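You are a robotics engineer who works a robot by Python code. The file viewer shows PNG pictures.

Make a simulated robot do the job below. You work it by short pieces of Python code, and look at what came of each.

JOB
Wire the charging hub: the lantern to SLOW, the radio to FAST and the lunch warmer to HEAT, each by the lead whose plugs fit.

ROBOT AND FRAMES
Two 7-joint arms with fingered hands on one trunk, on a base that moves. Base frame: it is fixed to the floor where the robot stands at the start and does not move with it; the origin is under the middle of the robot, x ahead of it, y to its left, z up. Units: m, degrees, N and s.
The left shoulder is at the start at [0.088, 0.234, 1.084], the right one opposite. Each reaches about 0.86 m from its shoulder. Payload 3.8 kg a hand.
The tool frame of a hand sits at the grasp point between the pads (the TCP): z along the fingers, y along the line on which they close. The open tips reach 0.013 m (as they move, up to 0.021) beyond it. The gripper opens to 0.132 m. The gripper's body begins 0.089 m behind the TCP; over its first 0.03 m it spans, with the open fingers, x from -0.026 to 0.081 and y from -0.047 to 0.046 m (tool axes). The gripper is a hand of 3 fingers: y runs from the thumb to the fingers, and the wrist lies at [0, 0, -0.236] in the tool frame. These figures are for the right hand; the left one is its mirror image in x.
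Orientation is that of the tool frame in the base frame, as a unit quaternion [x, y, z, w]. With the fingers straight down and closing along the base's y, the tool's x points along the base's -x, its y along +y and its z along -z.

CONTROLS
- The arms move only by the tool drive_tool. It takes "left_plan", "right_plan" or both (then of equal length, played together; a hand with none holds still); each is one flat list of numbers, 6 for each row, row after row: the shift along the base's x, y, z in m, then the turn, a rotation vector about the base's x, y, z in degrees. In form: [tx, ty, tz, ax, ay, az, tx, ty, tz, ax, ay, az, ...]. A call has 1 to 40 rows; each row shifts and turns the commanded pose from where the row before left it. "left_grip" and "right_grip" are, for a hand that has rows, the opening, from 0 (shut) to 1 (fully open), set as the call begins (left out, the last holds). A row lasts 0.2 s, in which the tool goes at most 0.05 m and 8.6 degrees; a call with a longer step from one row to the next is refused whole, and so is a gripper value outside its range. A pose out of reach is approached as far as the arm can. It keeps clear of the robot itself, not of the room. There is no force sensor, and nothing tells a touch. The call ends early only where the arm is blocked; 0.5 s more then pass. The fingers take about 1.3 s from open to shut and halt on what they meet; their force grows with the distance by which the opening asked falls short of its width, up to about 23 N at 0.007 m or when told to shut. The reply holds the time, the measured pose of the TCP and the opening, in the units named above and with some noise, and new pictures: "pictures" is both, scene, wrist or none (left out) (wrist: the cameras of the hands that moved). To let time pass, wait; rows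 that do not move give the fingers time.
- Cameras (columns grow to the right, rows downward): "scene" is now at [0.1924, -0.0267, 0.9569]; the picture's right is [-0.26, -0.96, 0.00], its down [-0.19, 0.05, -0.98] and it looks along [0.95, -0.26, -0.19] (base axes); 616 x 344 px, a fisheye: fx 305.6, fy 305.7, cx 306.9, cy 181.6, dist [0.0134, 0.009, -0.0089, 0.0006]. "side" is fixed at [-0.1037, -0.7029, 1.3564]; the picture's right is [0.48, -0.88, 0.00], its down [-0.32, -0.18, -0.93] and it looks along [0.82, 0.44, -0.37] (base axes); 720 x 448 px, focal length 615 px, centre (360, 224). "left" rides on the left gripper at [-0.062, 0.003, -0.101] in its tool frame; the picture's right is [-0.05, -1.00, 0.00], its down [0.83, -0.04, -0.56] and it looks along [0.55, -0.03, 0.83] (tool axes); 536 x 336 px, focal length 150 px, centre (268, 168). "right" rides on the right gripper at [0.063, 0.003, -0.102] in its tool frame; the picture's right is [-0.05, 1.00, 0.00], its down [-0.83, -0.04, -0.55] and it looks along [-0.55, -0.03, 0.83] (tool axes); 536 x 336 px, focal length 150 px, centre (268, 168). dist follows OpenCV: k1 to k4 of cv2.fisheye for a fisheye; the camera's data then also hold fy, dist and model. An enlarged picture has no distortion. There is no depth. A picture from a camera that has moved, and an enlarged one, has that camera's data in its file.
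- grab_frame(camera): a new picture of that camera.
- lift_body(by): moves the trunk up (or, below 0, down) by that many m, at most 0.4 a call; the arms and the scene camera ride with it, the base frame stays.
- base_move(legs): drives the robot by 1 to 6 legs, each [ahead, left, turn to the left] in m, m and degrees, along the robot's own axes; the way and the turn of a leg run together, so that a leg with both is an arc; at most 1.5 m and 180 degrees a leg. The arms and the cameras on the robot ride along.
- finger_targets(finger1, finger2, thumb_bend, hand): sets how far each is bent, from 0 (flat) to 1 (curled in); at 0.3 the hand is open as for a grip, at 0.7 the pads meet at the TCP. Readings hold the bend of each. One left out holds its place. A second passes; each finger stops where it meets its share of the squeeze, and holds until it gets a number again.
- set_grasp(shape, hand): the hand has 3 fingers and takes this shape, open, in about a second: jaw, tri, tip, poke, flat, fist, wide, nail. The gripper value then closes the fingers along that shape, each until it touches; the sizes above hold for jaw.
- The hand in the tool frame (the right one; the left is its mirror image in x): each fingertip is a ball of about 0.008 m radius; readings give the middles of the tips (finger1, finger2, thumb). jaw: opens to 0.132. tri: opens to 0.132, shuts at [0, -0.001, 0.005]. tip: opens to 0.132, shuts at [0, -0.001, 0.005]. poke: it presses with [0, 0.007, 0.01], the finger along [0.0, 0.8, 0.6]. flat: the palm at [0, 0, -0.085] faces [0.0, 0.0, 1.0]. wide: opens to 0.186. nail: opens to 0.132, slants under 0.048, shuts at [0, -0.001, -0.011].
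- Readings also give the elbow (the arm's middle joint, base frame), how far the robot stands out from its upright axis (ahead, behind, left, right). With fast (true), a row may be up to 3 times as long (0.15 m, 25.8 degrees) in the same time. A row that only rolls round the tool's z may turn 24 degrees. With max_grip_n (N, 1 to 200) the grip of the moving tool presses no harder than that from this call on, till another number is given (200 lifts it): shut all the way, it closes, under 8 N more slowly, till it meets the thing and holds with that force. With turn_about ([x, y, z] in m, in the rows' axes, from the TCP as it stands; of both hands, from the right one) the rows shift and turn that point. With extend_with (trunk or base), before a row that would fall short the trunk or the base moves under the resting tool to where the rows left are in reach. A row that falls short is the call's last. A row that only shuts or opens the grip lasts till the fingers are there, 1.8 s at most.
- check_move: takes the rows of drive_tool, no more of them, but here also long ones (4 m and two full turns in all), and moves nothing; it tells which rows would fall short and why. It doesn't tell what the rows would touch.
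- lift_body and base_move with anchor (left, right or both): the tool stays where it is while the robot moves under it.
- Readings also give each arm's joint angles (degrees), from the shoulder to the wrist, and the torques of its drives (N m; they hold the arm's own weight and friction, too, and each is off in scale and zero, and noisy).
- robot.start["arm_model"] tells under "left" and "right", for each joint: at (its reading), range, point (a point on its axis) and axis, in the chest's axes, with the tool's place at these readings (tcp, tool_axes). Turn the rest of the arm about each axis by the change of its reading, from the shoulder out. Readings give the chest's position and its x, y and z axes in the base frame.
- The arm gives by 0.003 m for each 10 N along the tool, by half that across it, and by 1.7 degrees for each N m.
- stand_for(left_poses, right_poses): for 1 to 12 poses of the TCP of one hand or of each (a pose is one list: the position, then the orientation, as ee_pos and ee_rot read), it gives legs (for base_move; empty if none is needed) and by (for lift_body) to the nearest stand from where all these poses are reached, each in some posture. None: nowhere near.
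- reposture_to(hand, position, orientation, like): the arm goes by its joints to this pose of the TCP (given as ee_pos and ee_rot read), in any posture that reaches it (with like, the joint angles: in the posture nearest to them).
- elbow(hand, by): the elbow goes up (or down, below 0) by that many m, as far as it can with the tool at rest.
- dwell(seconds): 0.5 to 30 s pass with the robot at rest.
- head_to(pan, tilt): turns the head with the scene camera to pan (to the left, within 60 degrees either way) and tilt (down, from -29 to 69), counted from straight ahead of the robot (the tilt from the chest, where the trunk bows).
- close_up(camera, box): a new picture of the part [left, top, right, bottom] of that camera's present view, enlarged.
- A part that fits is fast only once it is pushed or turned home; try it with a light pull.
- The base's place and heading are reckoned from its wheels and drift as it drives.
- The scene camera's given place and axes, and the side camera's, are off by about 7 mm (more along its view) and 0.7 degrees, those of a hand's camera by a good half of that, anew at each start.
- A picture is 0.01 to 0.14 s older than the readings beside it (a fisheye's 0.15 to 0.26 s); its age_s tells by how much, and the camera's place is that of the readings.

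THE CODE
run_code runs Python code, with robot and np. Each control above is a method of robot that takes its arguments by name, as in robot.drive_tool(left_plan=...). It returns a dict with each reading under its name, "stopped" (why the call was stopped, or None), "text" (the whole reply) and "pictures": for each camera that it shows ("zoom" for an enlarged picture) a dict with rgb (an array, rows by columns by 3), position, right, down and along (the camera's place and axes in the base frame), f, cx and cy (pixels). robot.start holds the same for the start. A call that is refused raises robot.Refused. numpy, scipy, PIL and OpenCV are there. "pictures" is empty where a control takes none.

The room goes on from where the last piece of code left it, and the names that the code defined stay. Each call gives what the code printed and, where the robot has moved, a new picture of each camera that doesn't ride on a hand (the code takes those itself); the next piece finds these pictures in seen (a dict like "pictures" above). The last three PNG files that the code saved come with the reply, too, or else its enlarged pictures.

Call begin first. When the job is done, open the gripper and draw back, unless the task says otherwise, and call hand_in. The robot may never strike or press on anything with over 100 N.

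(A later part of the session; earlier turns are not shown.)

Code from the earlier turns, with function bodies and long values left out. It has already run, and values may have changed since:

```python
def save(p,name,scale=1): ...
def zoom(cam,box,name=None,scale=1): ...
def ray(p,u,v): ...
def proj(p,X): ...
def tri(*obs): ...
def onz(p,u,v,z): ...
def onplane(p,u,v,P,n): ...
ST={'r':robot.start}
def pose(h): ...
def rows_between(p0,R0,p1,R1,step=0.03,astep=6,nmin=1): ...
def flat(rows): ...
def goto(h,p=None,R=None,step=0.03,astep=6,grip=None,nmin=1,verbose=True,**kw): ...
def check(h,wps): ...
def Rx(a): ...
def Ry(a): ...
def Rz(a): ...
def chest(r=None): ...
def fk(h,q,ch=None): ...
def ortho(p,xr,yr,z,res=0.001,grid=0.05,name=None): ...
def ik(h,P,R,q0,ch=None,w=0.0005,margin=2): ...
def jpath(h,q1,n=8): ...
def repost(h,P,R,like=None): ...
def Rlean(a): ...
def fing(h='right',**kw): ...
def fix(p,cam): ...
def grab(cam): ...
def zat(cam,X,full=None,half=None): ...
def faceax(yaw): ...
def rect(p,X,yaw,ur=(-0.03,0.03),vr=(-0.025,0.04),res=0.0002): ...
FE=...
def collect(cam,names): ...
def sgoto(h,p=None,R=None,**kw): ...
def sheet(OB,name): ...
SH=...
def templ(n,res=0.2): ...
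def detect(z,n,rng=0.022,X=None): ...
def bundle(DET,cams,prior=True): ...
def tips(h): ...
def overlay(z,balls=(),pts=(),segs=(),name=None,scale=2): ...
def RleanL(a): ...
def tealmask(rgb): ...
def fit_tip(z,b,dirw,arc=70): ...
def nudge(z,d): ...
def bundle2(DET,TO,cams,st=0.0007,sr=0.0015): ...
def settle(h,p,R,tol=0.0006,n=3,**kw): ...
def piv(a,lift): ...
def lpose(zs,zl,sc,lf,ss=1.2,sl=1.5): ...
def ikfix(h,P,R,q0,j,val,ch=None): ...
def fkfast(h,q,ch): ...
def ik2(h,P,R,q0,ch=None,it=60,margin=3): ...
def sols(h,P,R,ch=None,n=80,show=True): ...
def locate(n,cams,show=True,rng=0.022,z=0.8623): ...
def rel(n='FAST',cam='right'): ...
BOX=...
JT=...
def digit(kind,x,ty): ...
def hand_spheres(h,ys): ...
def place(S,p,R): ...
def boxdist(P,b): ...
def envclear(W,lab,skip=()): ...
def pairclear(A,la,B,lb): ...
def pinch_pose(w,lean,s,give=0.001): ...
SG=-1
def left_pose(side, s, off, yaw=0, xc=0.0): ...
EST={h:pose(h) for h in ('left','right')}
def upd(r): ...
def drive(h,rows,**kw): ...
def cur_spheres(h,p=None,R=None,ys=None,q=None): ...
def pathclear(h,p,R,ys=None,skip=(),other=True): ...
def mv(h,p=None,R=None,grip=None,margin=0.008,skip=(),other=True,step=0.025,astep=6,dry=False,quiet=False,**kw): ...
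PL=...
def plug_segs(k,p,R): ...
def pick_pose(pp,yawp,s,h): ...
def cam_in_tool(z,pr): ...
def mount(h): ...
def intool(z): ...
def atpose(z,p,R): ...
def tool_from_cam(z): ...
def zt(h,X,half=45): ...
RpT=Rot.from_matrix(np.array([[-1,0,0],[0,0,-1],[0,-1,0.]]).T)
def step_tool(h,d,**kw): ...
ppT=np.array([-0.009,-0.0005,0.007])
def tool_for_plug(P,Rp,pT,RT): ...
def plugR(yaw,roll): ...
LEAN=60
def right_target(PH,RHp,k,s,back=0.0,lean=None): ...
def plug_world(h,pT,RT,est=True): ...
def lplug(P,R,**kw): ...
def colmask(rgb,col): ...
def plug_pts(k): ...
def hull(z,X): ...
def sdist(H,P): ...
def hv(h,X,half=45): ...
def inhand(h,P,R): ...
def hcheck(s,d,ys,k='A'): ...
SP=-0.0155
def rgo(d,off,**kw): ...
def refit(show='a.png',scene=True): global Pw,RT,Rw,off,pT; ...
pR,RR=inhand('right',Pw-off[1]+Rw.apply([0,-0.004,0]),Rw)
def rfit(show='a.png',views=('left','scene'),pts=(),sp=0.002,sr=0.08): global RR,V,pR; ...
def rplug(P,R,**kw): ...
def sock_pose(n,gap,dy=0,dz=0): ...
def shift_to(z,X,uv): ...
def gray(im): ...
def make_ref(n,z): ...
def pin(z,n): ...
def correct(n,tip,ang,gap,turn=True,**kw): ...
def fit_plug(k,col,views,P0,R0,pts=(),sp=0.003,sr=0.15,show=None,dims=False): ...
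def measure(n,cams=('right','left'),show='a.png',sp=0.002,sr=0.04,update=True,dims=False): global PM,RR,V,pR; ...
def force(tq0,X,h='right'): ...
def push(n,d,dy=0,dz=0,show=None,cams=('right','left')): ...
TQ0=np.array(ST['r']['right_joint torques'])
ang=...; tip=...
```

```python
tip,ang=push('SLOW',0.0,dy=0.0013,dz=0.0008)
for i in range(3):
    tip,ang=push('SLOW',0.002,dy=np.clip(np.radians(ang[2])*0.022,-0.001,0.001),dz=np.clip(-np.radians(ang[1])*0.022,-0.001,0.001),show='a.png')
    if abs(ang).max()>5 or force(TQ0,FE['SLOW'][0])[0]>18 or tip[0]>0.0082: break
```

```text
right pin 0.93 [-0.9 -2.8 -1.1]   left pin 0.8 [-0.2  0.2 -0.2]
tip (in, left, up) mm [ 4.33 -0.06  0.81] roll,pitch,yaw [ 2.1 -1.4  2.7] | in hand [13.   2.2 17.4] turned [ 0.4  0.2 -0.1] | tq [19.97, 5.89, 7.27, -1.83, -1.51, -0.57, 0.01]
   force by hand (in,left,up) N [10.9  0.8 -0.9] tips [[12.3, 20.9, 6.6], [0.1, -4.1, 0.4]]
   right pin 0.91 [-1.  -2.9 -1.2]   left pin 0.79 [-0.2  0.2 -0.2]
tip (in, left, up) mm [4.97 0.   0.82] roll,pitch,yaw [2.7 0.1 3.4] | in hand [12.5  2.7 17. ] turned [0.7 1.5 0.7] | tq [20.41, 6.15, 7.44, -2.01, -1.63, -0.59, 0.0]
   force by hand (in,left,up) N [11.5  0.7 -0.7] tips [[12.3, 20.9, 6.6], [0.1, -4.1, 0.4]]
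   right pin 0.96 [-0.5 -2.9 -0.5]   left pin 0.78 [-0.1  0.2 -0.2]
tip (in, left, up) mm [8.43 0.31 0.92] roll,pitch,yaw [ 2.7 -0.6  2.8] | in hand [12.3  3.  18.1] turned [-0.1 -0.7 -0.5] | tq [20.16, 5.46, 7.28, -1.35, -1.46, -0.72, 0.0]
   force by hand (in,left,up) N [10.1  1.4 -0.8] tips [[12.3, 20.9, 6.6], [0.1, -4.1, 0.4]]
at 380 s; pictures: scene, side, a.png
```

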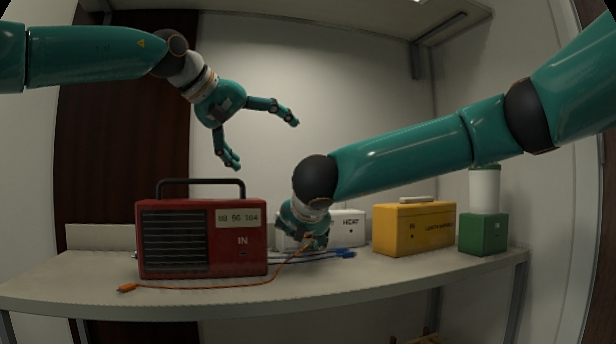

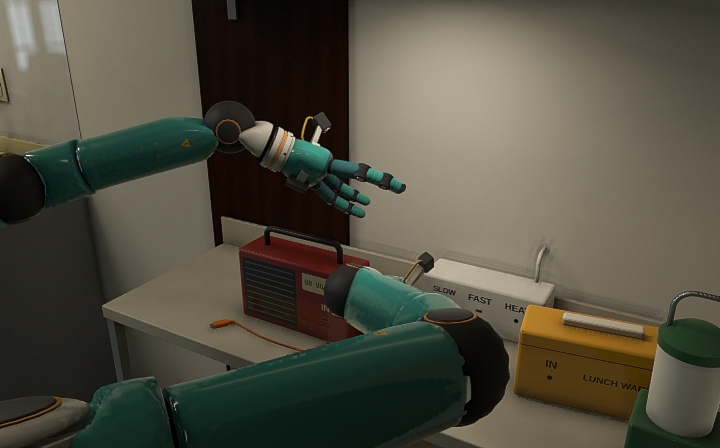

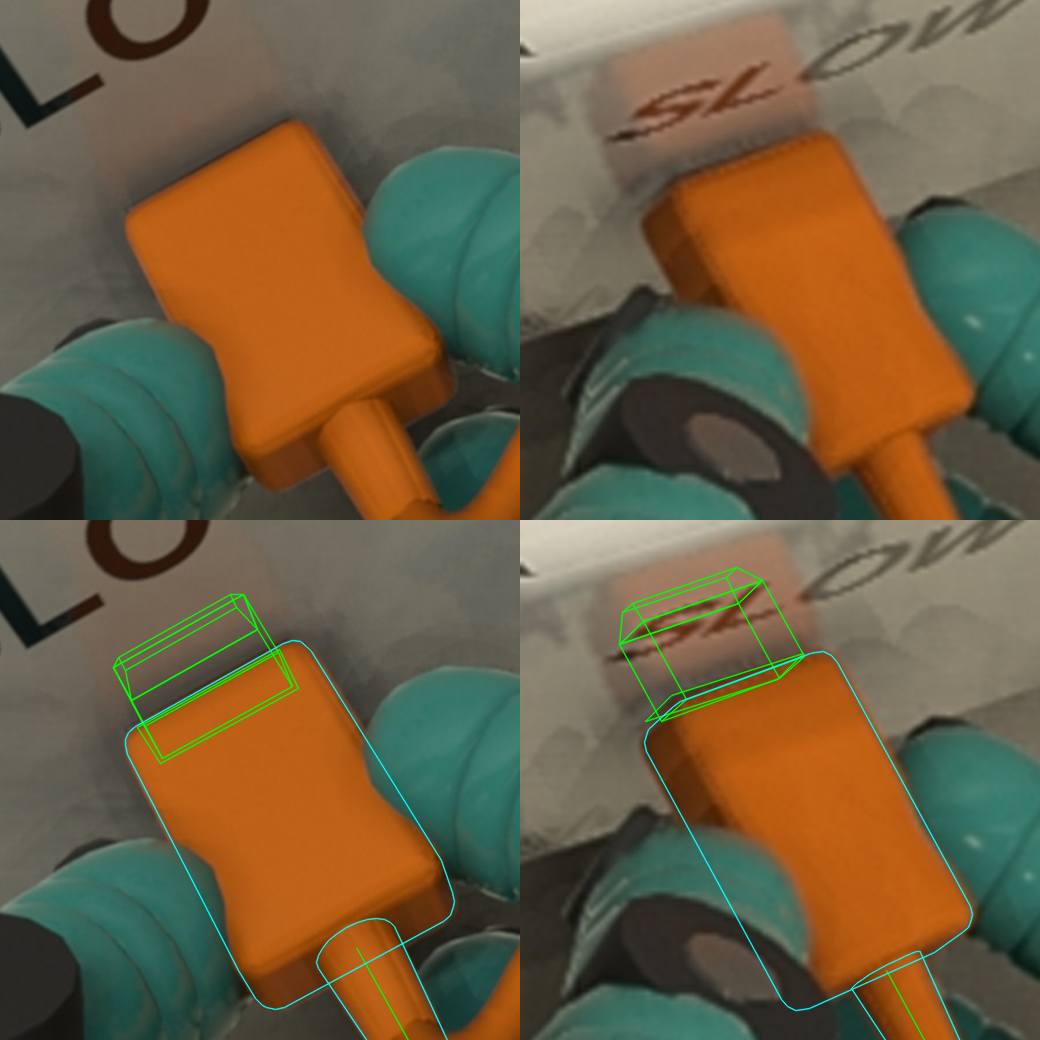

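```python
tip,ang=push('SLOW',0.002)
tip,ang=push('SLOW',-0.005,dy=-0.001,dz=-0.0005)
for i in range(5):
    tip,ang=push('SLOW',-0.002,dy=-0.0003,show='a.png')
    if force(TQ0,FE['SLOW'][0])[0]<-2.0: break
```

```text
right pin 0.94 [-1.1 -1.9 -1.1]   left pin 0.79 [-0.2  0.2 -0.2]
tip (in, left, up) mm [8.74 0.2  0.76] roll,pitch,yaw [ 2.6 -0.7  1.5] | in hand [12.5  3.8 17.4] turned [-0.1 -0.1 -1.3] | tq [20.39, 4.96, 7.33, -1.29, -1.49, -0.9, -0.02]
   force by hand (in,left,up) N [10.9  2.  -1. ] tips [[12.3, 20.9, 6.6], [0.0, -3.0, -0.7]]
   right pin 0.94 [ 0.7 -1.8  0.7]   left pin 0.78 [ 0.4  0.7 -0.4]
tip (in, left, up) mm [8.48 0.23 0.83] roll,pitch,yaw [ 2.3 -0.8  1.3] | in hand [12.   3.2 20.2] turned [-0.3 -0.1 -0.2] | tq [18.65, 6.83, 6.55, -0.75, -0.99, 0.04, 0.02]
   force by hand (in,left,up) N [ 3.2 -0.4  0.1] tips [[12.3, 20.9, 6.6], [-0.1, -3.3, 1.8]]
   right pin 0.93 [ 0.7 -2.2  0.7]   left pin 0.77 [ 0.7  0.9 -0.4]
tip (in, left, up) mm [8.55 0.21 0.75] roll,pitch,yaw [ 2.3 -0.7  1.2] | in hand [12.1  2.6 21. ] turned [ 0.   0.1 -0.1] | tq [17.58, 6.61, 5.87, 0.04, -0.55, 0.27, 0.04]
   force by hand (in,left,up) N [-0.9 -0.7 -0. ] tips [[12.3, 20.9, 6.6], [0.1, -5.0, 0.5]]
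   right pin 0.93 [ 0.9 -2.2  0.9]   left pin 0.77 [ 0.8  0.9 -0.4]
tip (in, left, up) mm [8.51 0.26 0.86] roll,pitch,yaw [ 2.2 -1.   1.2] | in hand [12.3  2.3 21.5] turned [-0.1 -0.3 -0.1] | tq [16.65, 5.62, 5.74, 1.44, -0.27, 0.08, 0.08]
   force by hand (in,left,up) N [-4.5  0.7  0.2] tips [[11.8, 20.2, 5.1], [0.0, -4.9, 2.0]]
at 385 s; pictures: scene, side, a.png
```

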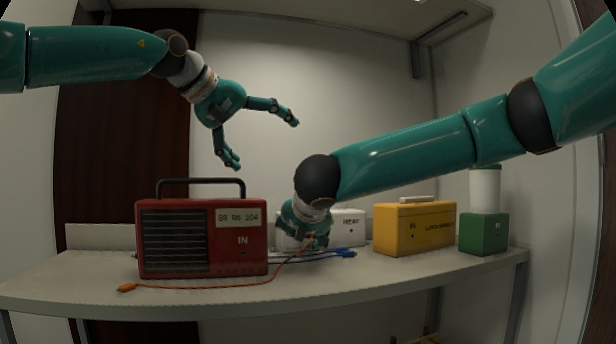

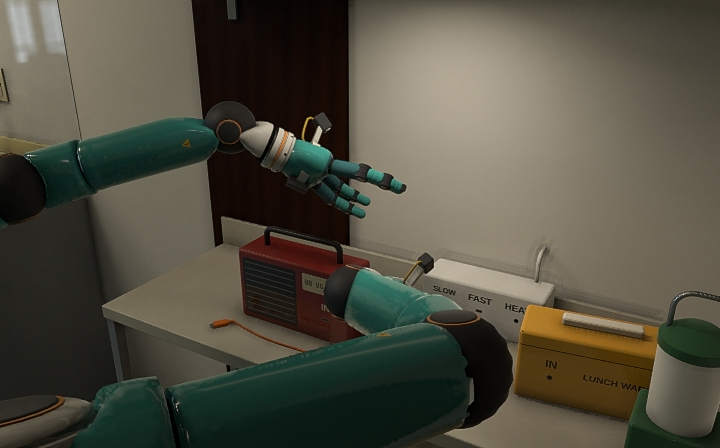

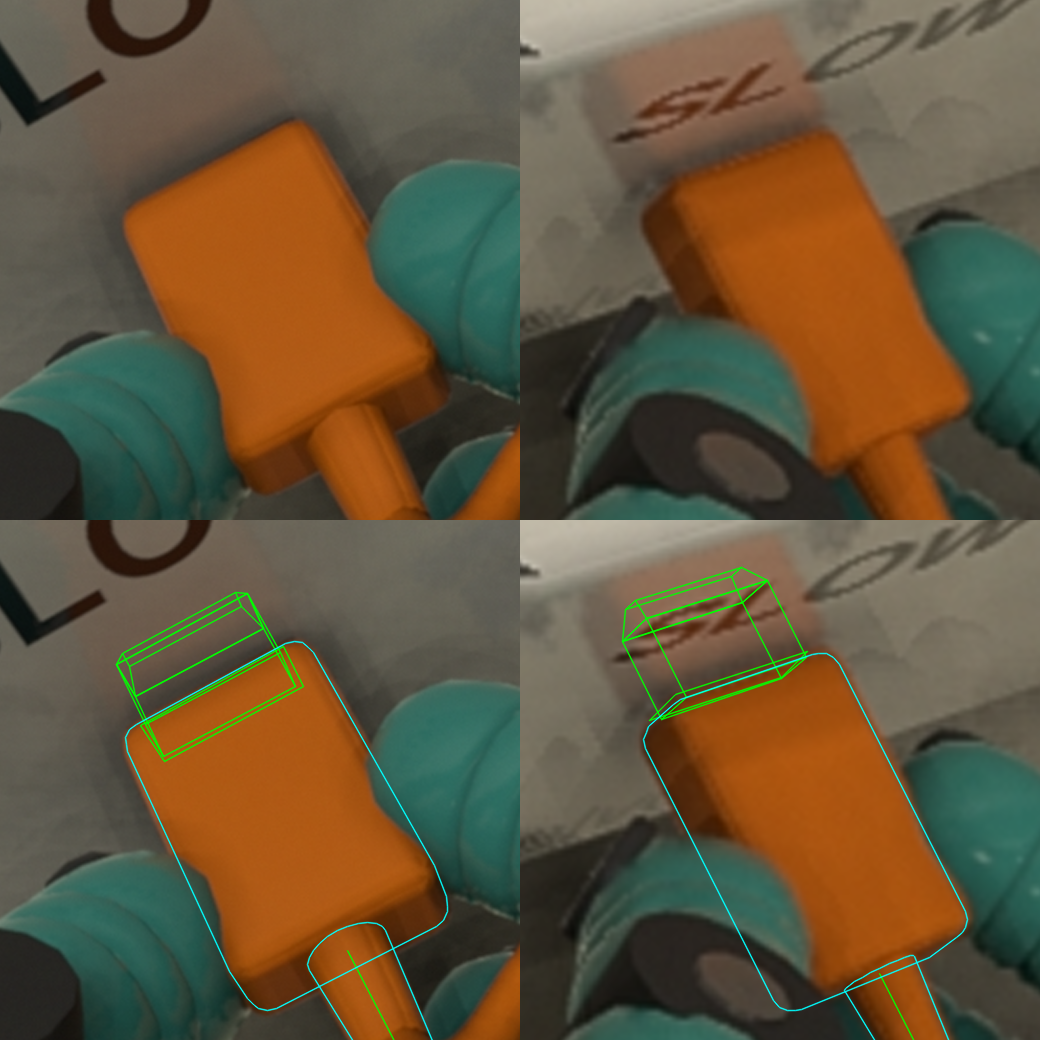

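```python
import time
print(SH); print('ppT',ppT,'RpT',RpT.as_rotvec(degrees=True),'pR',pR,'RR',RR.as_rotvec(degrees=True),'SG',SG,'SP',SP,'LEAN',LEAN)
print(ST['r']['text'])
print(JT)
```

```text
{'radio': ('r', 9.0, 3.3, 1, (40, 72, 32)), 'lant': ('r', 9.0, 3.3, 0, (45, 75, 38)), 'warm': ('c', 6.2, 6.2, 0, (105, 75, 35)), 'SLOW': ('r', 12.8, 5.3, 1, (145, 110, 30)), 'FAST': ('r', 9.0, 3.3, 1, (145, 110, 30)), 'HEAT': ('c', 6.2, 6.2, 1, (145, 110, 30))}
ppT [-0.009  -0.0005  0.007 ] RpT [   0.      127.2792 -127.2792] pR [0.0123 0.0023 0.0215] RR [146.8402 -37.3659  89.2135] SG -1 SP -0.0155 LEAN 60
time: 384.8
left_ee_pos: [0.6772, -0.3249, 1.0456]
left_ee_rot: [0.149, 0.845, -0.363, 0.363]
left_opening: 0.1191
left_shape: jaw
left_bend: [0.34, 0.34, 0.34]
left_fingertips: [[-0.0122, 0.0683, 0.006], [0.0117, 0.0668, 0.0044], [0.0, -0.0691, 0.0043]]
left_joint angles: [114.0, 31.0, -58.7, 60.5, -95.5, 41.8, -57.5]
left_joint torques: [20.25, 3.71, 4.41, 0.65, 0.1, -0.86, -0.12]
left_elbow: [0.3576, 0.0586, 1.0947]
right_ee_pos: [0.7166, -0.407, 0.8624]
right_ee_rot: [0.827, -0.228, 0.511, -0.051]
right_opening: 0.0133
right_shape: fingers
right_bend: [0.62, 0.6, 0.72]
right_fingertips: [[0.0118, 0.0202, 0.0051], [-0.0115, 0.0248, 0.0056], [0.0, -0.0049, 0.002]]
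right_joint angles: [99.6, 57.6, -81.5, 87.4, -158.6, 58.7, 22.1]
right_joint torques: [16.65, 5.62, 5.74, 1.44, -0.27, 0.08, 0.08]
right_elbow: [0.314, -0.58, 1.0518]
trunk travel left (down, up): [-0.375, 0.106]
robot x, y, heading: [-0.0477, -0.1789, 0.1]
stands out: [0.789, 0.28, 0.318, 0.473]
chest position: [-0.0095, -0.1802, 1.0748]
chest axes: [[0.8935, -0.0004, -0.449], [0.0005, 1.0, 0.0001], [0.449, -0.0003, 0.8935]]
head pan, tilt: [-19.9, 0.1]
{'f': {'t': [-0.01, 12.5, 22.8, 41, 74.5], 'd': [(20, -7), (27.6, -9.6), (37.6, -10.8), (52, -13.2), (68, -16)], 'k': [(35, -39), (41.2, -40.4), (48, -42.8), (55.6, -46.4), (55.6, -46.8)], 'b': (28, -88)}, 't': {'t': [-0.01, 12.3, 23.3, 42.2, 74.3], 'd': [(16, -13), (24, -14.4), (32.4, -15.2), (46, -16.4), (71, -16.4)], 'k': [(38, -40), (44.4, -41.2), (50.8, -42.8), (58.4, -48.8), (56.4, -46.8)], 'b': (31, -88)}}
at 385 s; pictures: none, as the robot has not moved
```

```python
out=push('SLOW',0.002,show='a.png')
save(grab('right'),'b.png',2); save(grab('left'),'c.png',2)
```

```text
   right pin 0.97 [-0.4 -1.7 -0.5]   left pin 0.77 [ 0.6  0.6 -0.3]
tip (in, left, up) mm [8.69 0.1  0.75] roll,pitch,yaw [ 2.1 -0.9 -0.2] | in hand [12.8  2.8 20.3] turned [-0.2  0.1 -1.4] | tq [17.84, 3.91, 6.1, 1.36, -0.43, -0.46, 0.04]
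   force by hand (in,left,up) N [-1.2  2.3 -0.5] tips [[11.8, 20.2, 5.1], [0.0, -4.9, 2.0]]
at 386 s; pictures: scene, side, a.png, b.png, c.png
```

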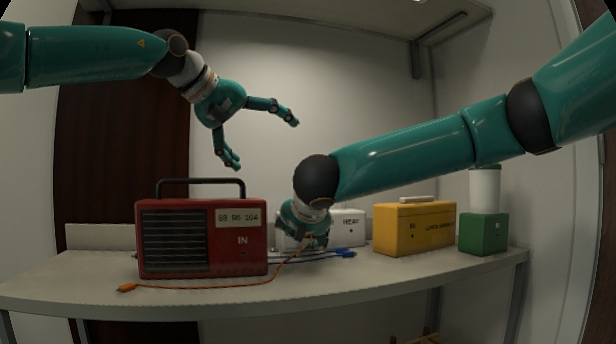

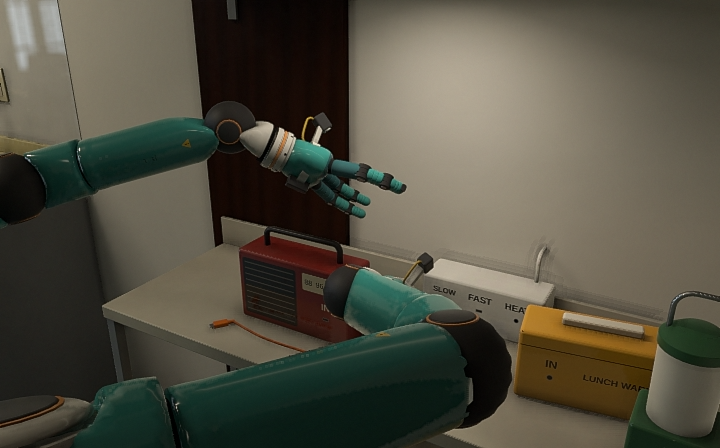

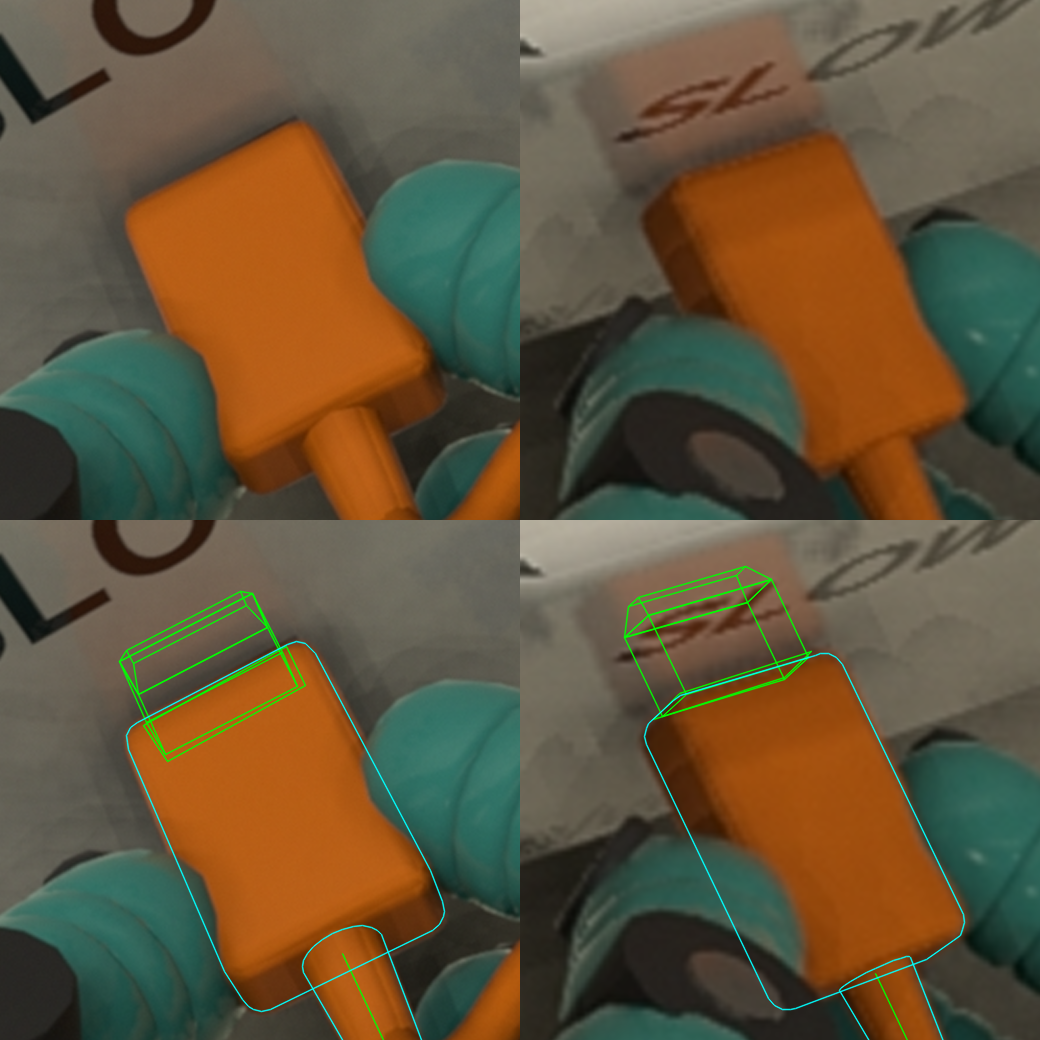

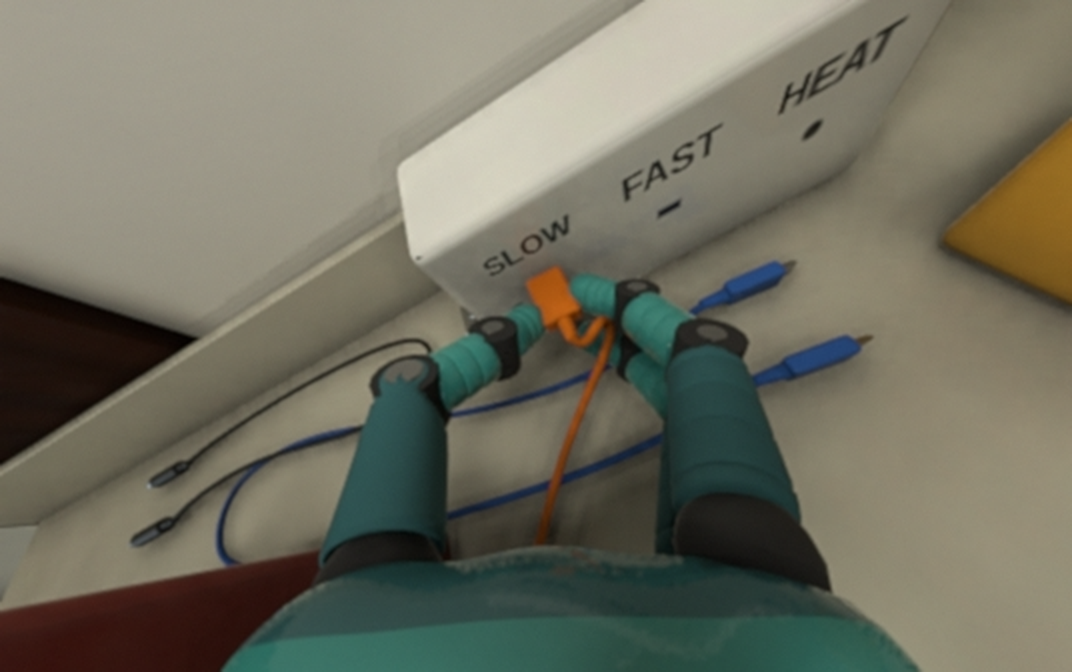

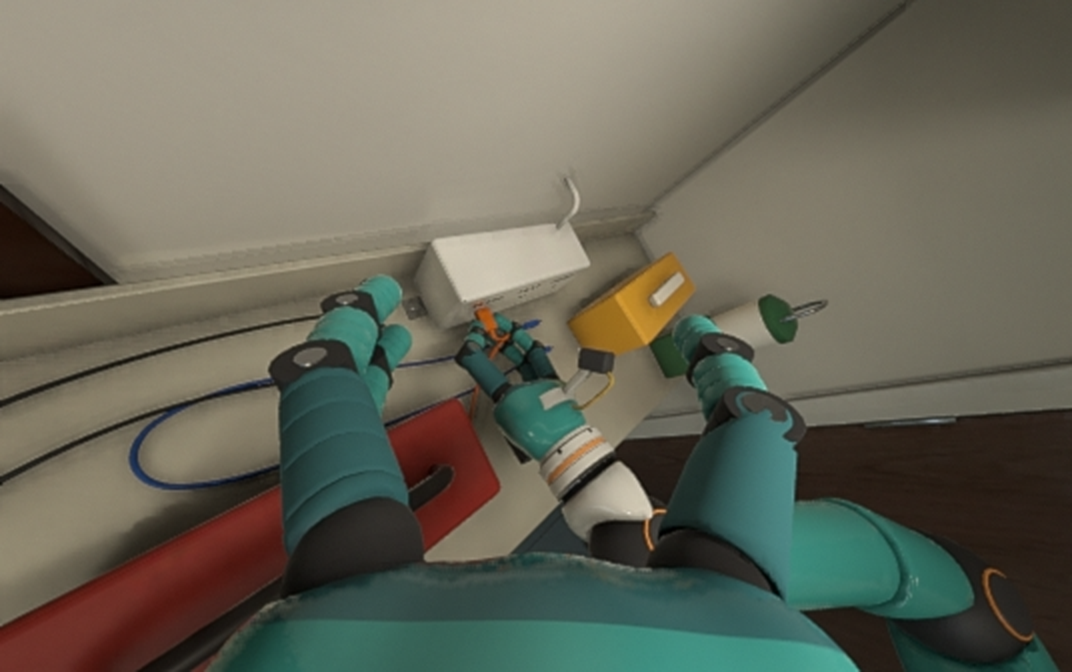

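```python
fing(finger1=0.58,thumb_bend=0.60); fing(finger1=0.58,thumb_bend=0.58)
S0=FE['SLOW'][0]+[-0.03,0,0]
save(hv('right',S0,70),'a.png',1.5); save(hv('left',S0,45),'b.png',1.5)
print(pathclear('right',*EST['right']))
```

```text
right bend [0.57, 0.6, 0.6] tips [[11.3, 30.1, 6.0], [-11.5, 24.8, 5.6], [0.3, -24.3, 3.6]]
right bend [0.57, 0.6, 0.57] tips [[11.3, 30.1, 6.0], [-11.5, 24.8, 5.6], [0.2, -30.2, 3.6]]
{'table': (np.float64(0.013126447292180377), 'f2', np.float64(0.0)), 'upstand': (np.float64(0.06483271195514226), 'th', np.float64(0.0)), 'wall': (np.float64(0.08675163276031067), 'th', np.float64(0.0)), 'radio': (np.float64(0.027877996442486574), 'body', np.float64(0.0)), 'rhandle': (np.float64(0.06687799644248657), 'body', np.float64(0.0)), 'hub': (np.float64(0.002462659267508582), 'th', np.float64(0.0)), 'warm': (np.float64(0.10287797455429569), 'f1', np.float64(0.0)), 'whandle': (np.float64(0.15937515562458301), 'f1', np.float64(0.0)), 'lbase': (np.float64(0.20881360919916), 'arm', np.float64(0.0)), 'ltop': (np.float64(0.17796433649856017), 'arm', np.float64(0.0)), 'rwall': (np.float64(0.2219451223361782), 'arm', np.float64(0.0)), 'shelf': (np.float64(0.3177814077481884), 'arm', np.float64(0.0)), 'counter': (np.float64(0.8053241636097752), 'body', np.float64(0.0)), 'other': (np.float64(0.09091221269247182), 'cam/th', np.float64(0.0))}
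at 389 s; pictures: scene, side, a.png, b.png
```

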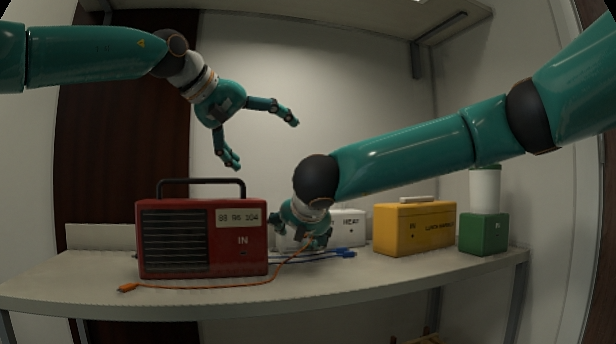

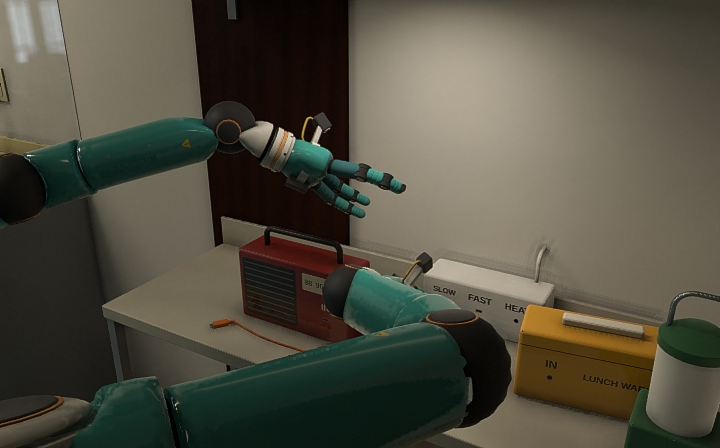

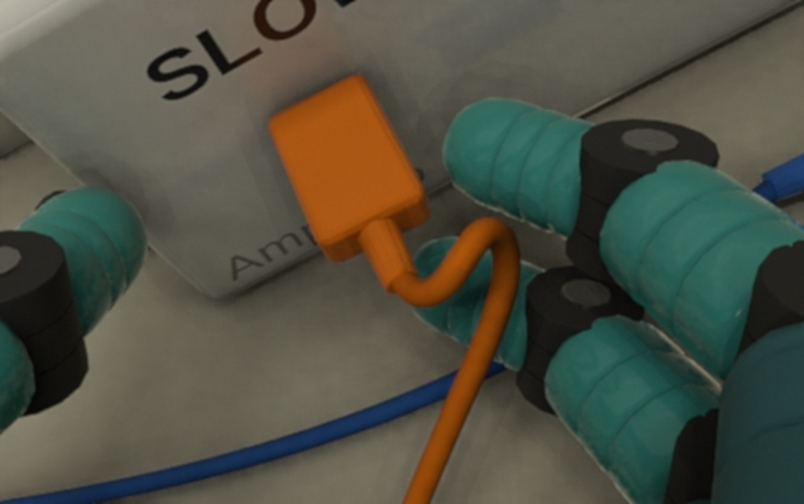

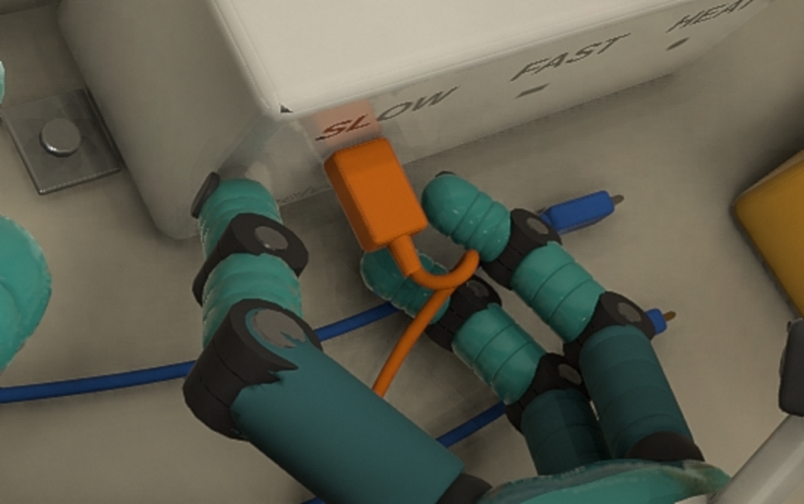

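```python
p,R=EST['right'];y=R.apply([0,1,0]);print(y,R.apply([0,0,1]))
yh=np.array([y[0],y[1],0]);yh/=np.linalg.norm(yh)
mv('right',p+0.011*yh+[-0.003,0,0.005],margin=0.0,step=0.006)
fing(finger1=0.54,finger2=0.54)
save(hv('right',S0,70),'a.png',1.5); save(hv('left',S0,45),'b.png',1.5)
print({k:(round(v[0]*1000),v[1]) for k,v in pathclear('right',*EST['right']).items() if v[0]<0.04})
```

```text
[-0.327  -0.8904 -0.3165] [ 0.8682 -0.1508 -0.4728]
right [ 0.7107 -0.4151  0.8653] err [ 1.1  1.6 -1.9] [ 0.1 -0.   0.1] open 0.0454 q [99, 60, -81, 90, -158, 59, 22] {'table': (13, 'f2', 0.0), 'hub': (2, 'th', 0.0)}
right bend [0.54, 0.54, 0.57] tips [[12.1, 33.6, 6.1], [-12.1, 34.8, 6.3], [-0.3, -29.9, 4.4]]
{'table': (14, 'f2'), 'radio': (36, 'th'), 'hub': (8, 'th')}
at 392 s; pictures: scene, side, a.png, b.png
```

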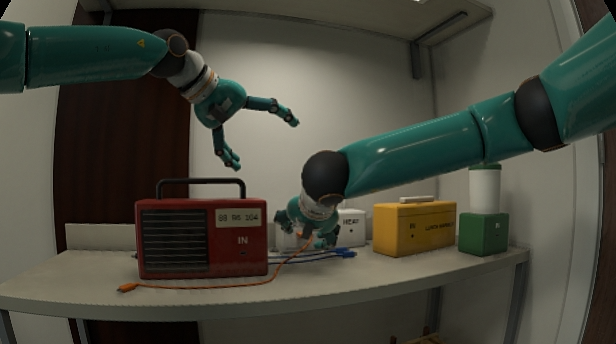

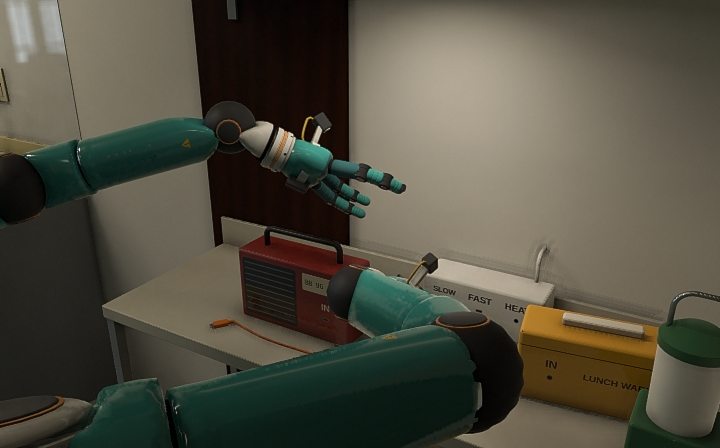

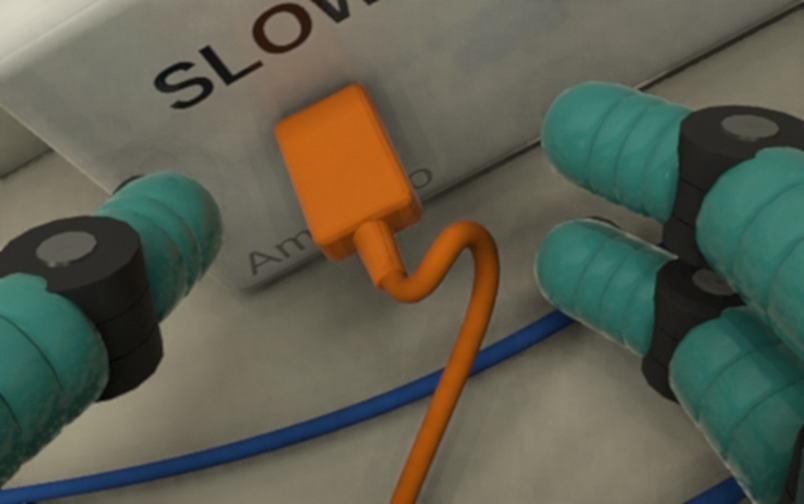

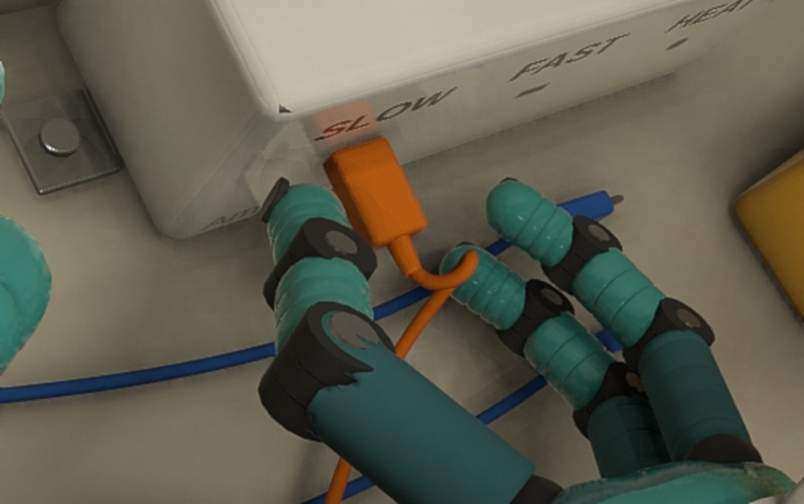

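```python
z=hv('right',S0,70);d=z['position']-S0;d/=np.linalg.norm(d);print(d)
p,R=EST['right']
mv('right',p+0.035*d,margin=0.004,step=0.01)
p,R=EST['right']
mv('right',p+0.04*d+[-0.02,-0.02,0],margin=0.008)
save(grab('right'),'a.png',2); save(grab('left'),'b.png',2)
```

```text
[-0.5166 -0.0747  0.853 ]
right [ 0.6907 -0.4181  0.8969] err [-1.1  0.8  0.4] [0.1 0.  0.3] open 0.0506 q [102, 64, -81, 96, -156, 62, 22] {'table': (14, 'f2', 0.0), 'hub': (8, 'th', 0.0)}
right [ 0.652  -0.4418  0.9314] err [ 1.2 -0.2  0.7] [-0.  -0.2  0.2] open 0.0506 q [102, 73, -79, 108, -153, 66, 21] {}
at 394 s; pictures: scene, side, a.png, b.png
```

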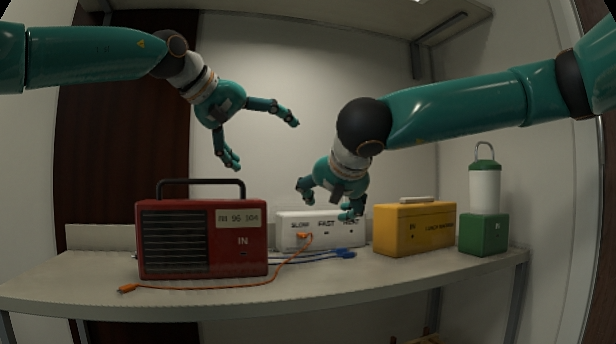

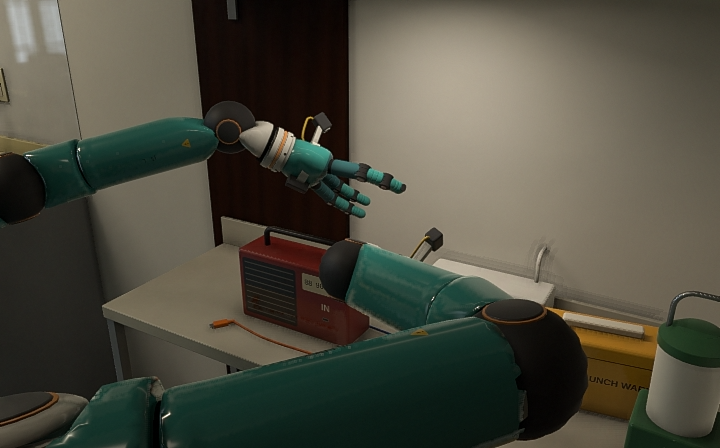

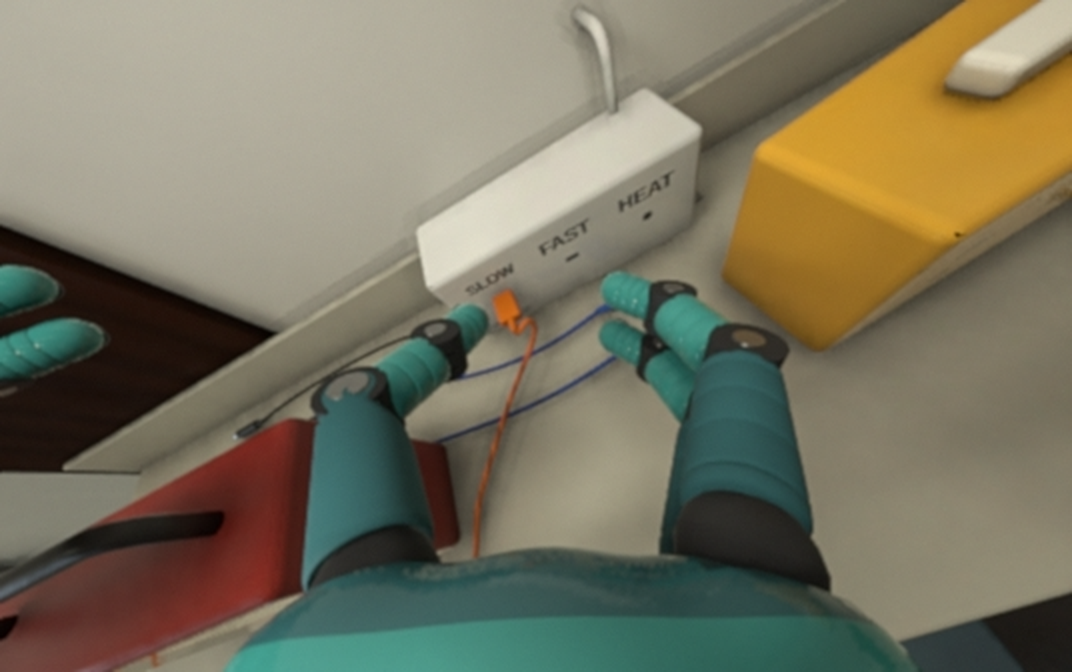

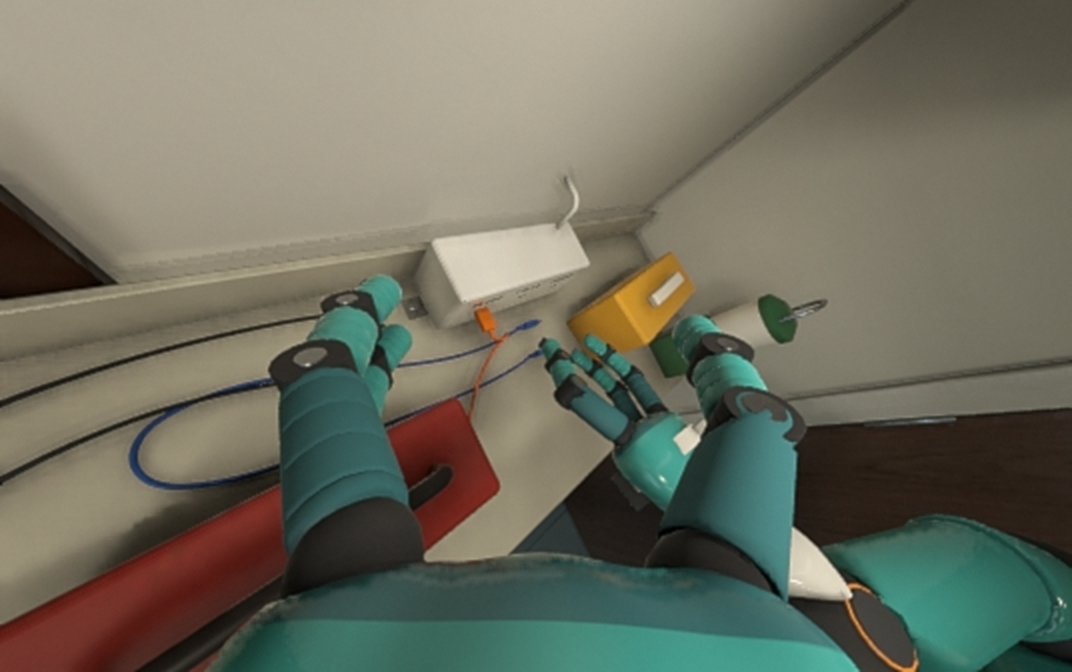

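```python
BOX['aplug']=((0.718,-0.4195),(0.021,0.009),-2.15,(0.857,0.866))
mv('right',[0.54,-0.50,1.0],Rlean(35))
TT={'f':[],'t':[]}
fing(thumb_bend=0.35,finger1=0.7,finger2=0.7);
for b in (0.7,0.75,0.8,0.85,0.9,1.0):
    r=fing(finger1=b,finger2=b);TT['f'].append((r['right_bend'][0],r['right_fingertips'][0]))
    if b==0.85: save(zat('scene',EST['right'][0],half=70),'a.png',1.5)
save(grab('right'),'b.png',2)
```

```text
right [ 0.5386 -0.5014  1.0007] err [-1.4 -1.4  0.7] [ 0.2  0.2 -0.2] open 0.0506 q [117, 94, -76, 113, -99, 69, -40] {}
right bend [0.7, 0.7, 0.37] tips [[12.6, 7.6, 4.9], [-11.4, 8.7, 4.6], [0.4, -68.4, 3.6]]
right bend [0.7, 0.7, 0.36] tips [[12.6, 7.6, 4.9], [-11.4, 8.7, 4.6], [-0.6, -70.0, 4.1]]
right bend [0.75, 0.75, 0.36] tips [[12.2, -0.9, -1.1], [-12.4, -1.1, -1.1], [-0.6, -70.0, 4.1]]
right bend [0.8, 0.8, 0.34] tips [[11.8, -7.4, -7.9], [-12.2, -8.5, -8.6], [-0.6, -66.7, 3.1]]
right bend [0.85, 0.85, 0.34] tips [[11.7, -14.7, -17.2], [-11.8, -13.5, -16.8], [0.3, -66.6, 4.5]]
right bend [0.9, 0.9, 0.33] tips [[12.0, -18.7, -24.9], [-11.9, -18.4, -25.4], [0.1, -67.0, 3.3]]
right bend [1.0, 1.0, 0.33] tips [[12.5, -20.6, -43.5], [-11.7, -21.9, -44.2], [0.4, -65.6, 3.9]]
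at 404 s; pictures: scene, side, a.png, b.png
```

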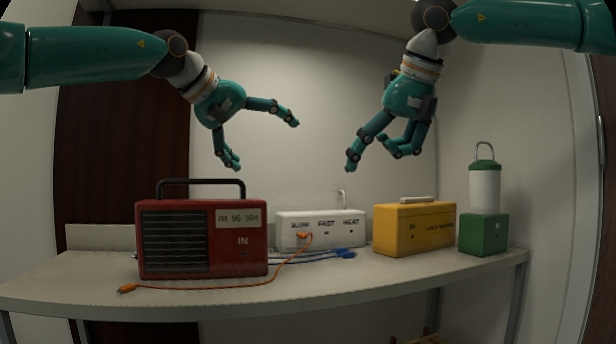

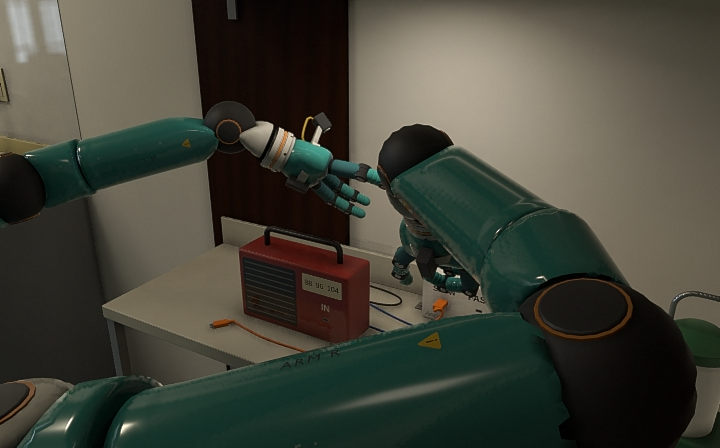

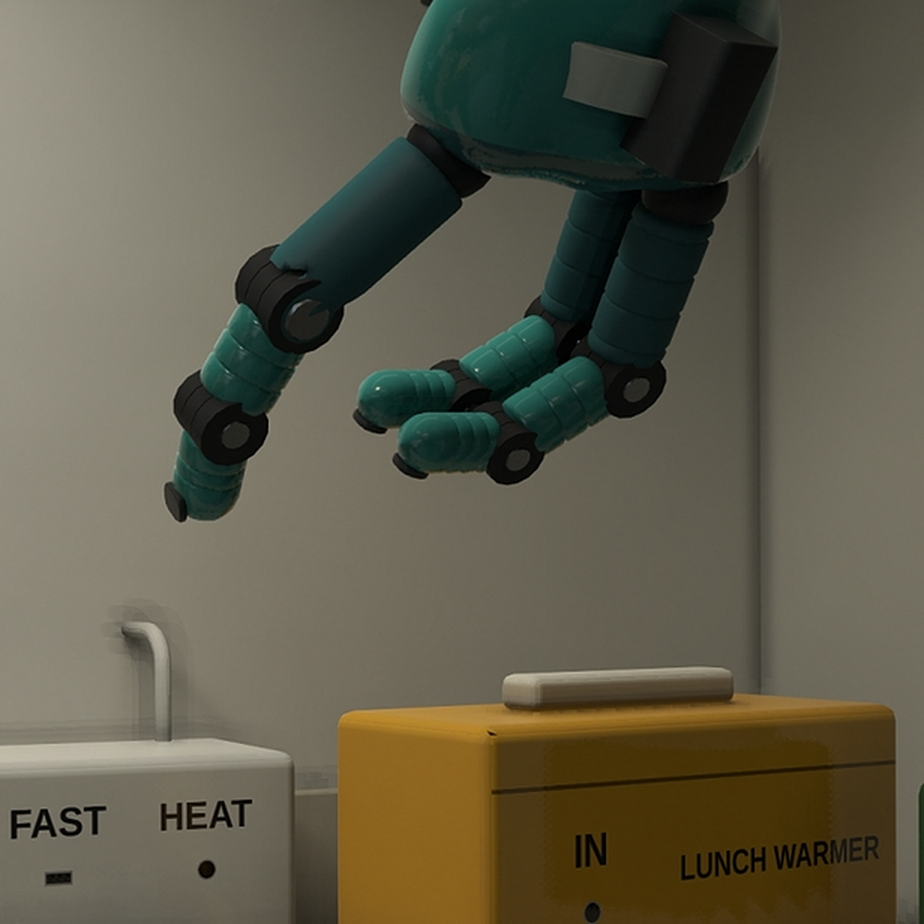

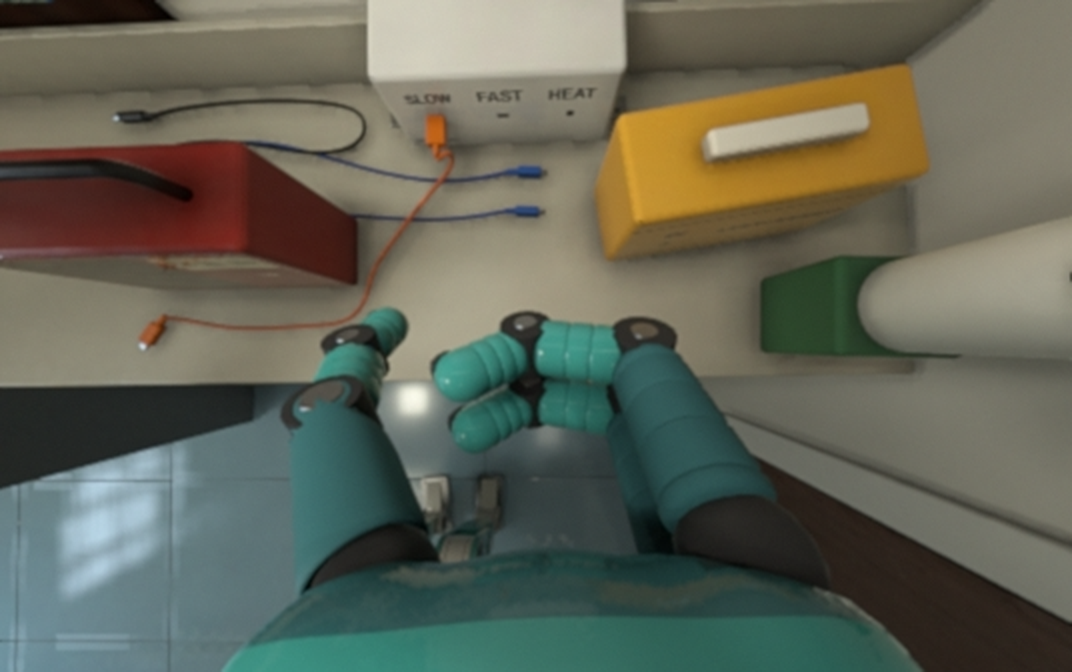

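```python
AM=robot.start['arm_model']
print([j['range'] for j in AM['right']['joints']] if isinstance(AM['right'],dict) and 'joints' in AM['right'] else AM['right'])
print(locate('warm',['right','scene']))
for sgn in (-90,90):
  for ln in (0,25):
    R=Rz(6.3)*Rx(-ln)*Rz(sgn)*Rlean(0);P=np.array([0.6555,-0.655,0.905])
    print(sgn,ln,'z',R.apply([0,0,1]).round(2),'y',R.apply([0,1,0]).round(2),'x',R.apply([1,0,0]).round(2));sols('right',P,R,n=30)
    print(check('right',[(P,R)]).split('\n')[0])
```

```text
{'at': [26.01, 140.84, 40.5, 115.18, -31.31, 92.43, 143.85], 'range': [[-66.0, 170.0], [-23.0, 147.0], [-147.0, 147.0], [2.0, 144.0], [-164.0, 164.0], [-115.0, 115.0], [-172.0, 172.0]], 'point': [[0.02, -0.1739, 0.0], [0.0289, -0.2423, 0.002], [0.0054, -0.305, 0.0718], [-0.0362, -0.4339, 0.2547], [0.0112, -0.3671, 0.3116], [0.1139, -0.204, 0.3733], [0.1387, -0.2039, 0.3242]], 'axis': [[0.0, -0.9553, 0.2955], [-0.8987, -0.1296, -0.419], [-0.243, -0.648, 0.7218], [-0.8612, 0.4866, 0.1468], [0.5074, 0.806, 0.3049], [-0.7202, 0.5909, -0.3636], [0.4513, 0.001, -0.8924]], 'slides': [False, False, False, False, False, False, False], 'tcp': [0.2206, -0.2038, 0.1624], 'tool_axes': [[-0.8924, 0.0012, -0.4513], [0.0006, 1.0, 0.0014], [0.4513, 0.001, -0.8924]]}
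   warm right 0.98 [ 3.  -6.6] [ 0.611  -0.615   0.8623]
   warm scene 0.98 [ 1.6 -1. ] [ 0.6084 -0.6127  0.8623]
warm -> [ 0.6112 -0.6152  0.8616] [0.09 0.09] shift [-1.5 -0.4 -0.7]
[ 0.6112 -0.6152  0.8616]
-90 0 z [ 0.  0. -1.] y [-0.99 -0.11  0.  ] x [ 0.11 -0.99  0.  ]
right hand would fall short: row 1 (row 1: the arm is stretched; short by 0.032 m and 13.0 degrees; no clear posture reaches the last pose from here; it does with the base 0.1 m ahead and 0.0 to the left; it does with the tool turned by [3.0, -30.0, 0.0] degrees about the base axes; with extend_with the robot looks for a place from which the rows are in reach)
-90 25 z [ 0.05 -0.42 -0.91] y [-0.99 -0.11  0.  ] x [ 0.1  -0.9   0.42]
right hand would fall short: row 1 (row 1: the arm is stretched; short by 0.003 m and 1.0 degrees; the last pose is in reach with the trunk moved by -0.05 m; with extend_with the robot looks for a place from which the rows are in reach)
90 0 z [ 0.  0. -1.] y [0.99 0.11 0.  ] x [-0.11  0.99  0.  ]
right hand would fall short: row 1 (row 1: joint 7 at its end (1 is at the shoulder); short by 0.047 m and 22.0 degrees; no clear posture reaches the last pose from here; it does with the base 0.1 m ahead and 0.0 to the left; it does with the tool turned by [3.0, -30.0, 0.0] degrees about the base axes; with extend_with the robot looks for a place from which the rows are in reach)
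90 25 z [ 0.05 -0.42 -0.91] y [0.99 0.11 0.  ] x [-0.1   0.9  -0.42]
right hand would fall short: row 1 (row 1: joint 7 at its end (1 is at the shoulder); short by 0.023 m and 11.0 degrees; the last pose is in reach with the trunk moved by -0.05 m; with extend_with the robot looks for a place from which the rows are in reach)
at 404 s; pictures: scene, side, 1012_zoom.png, 1014_zoom.png
```

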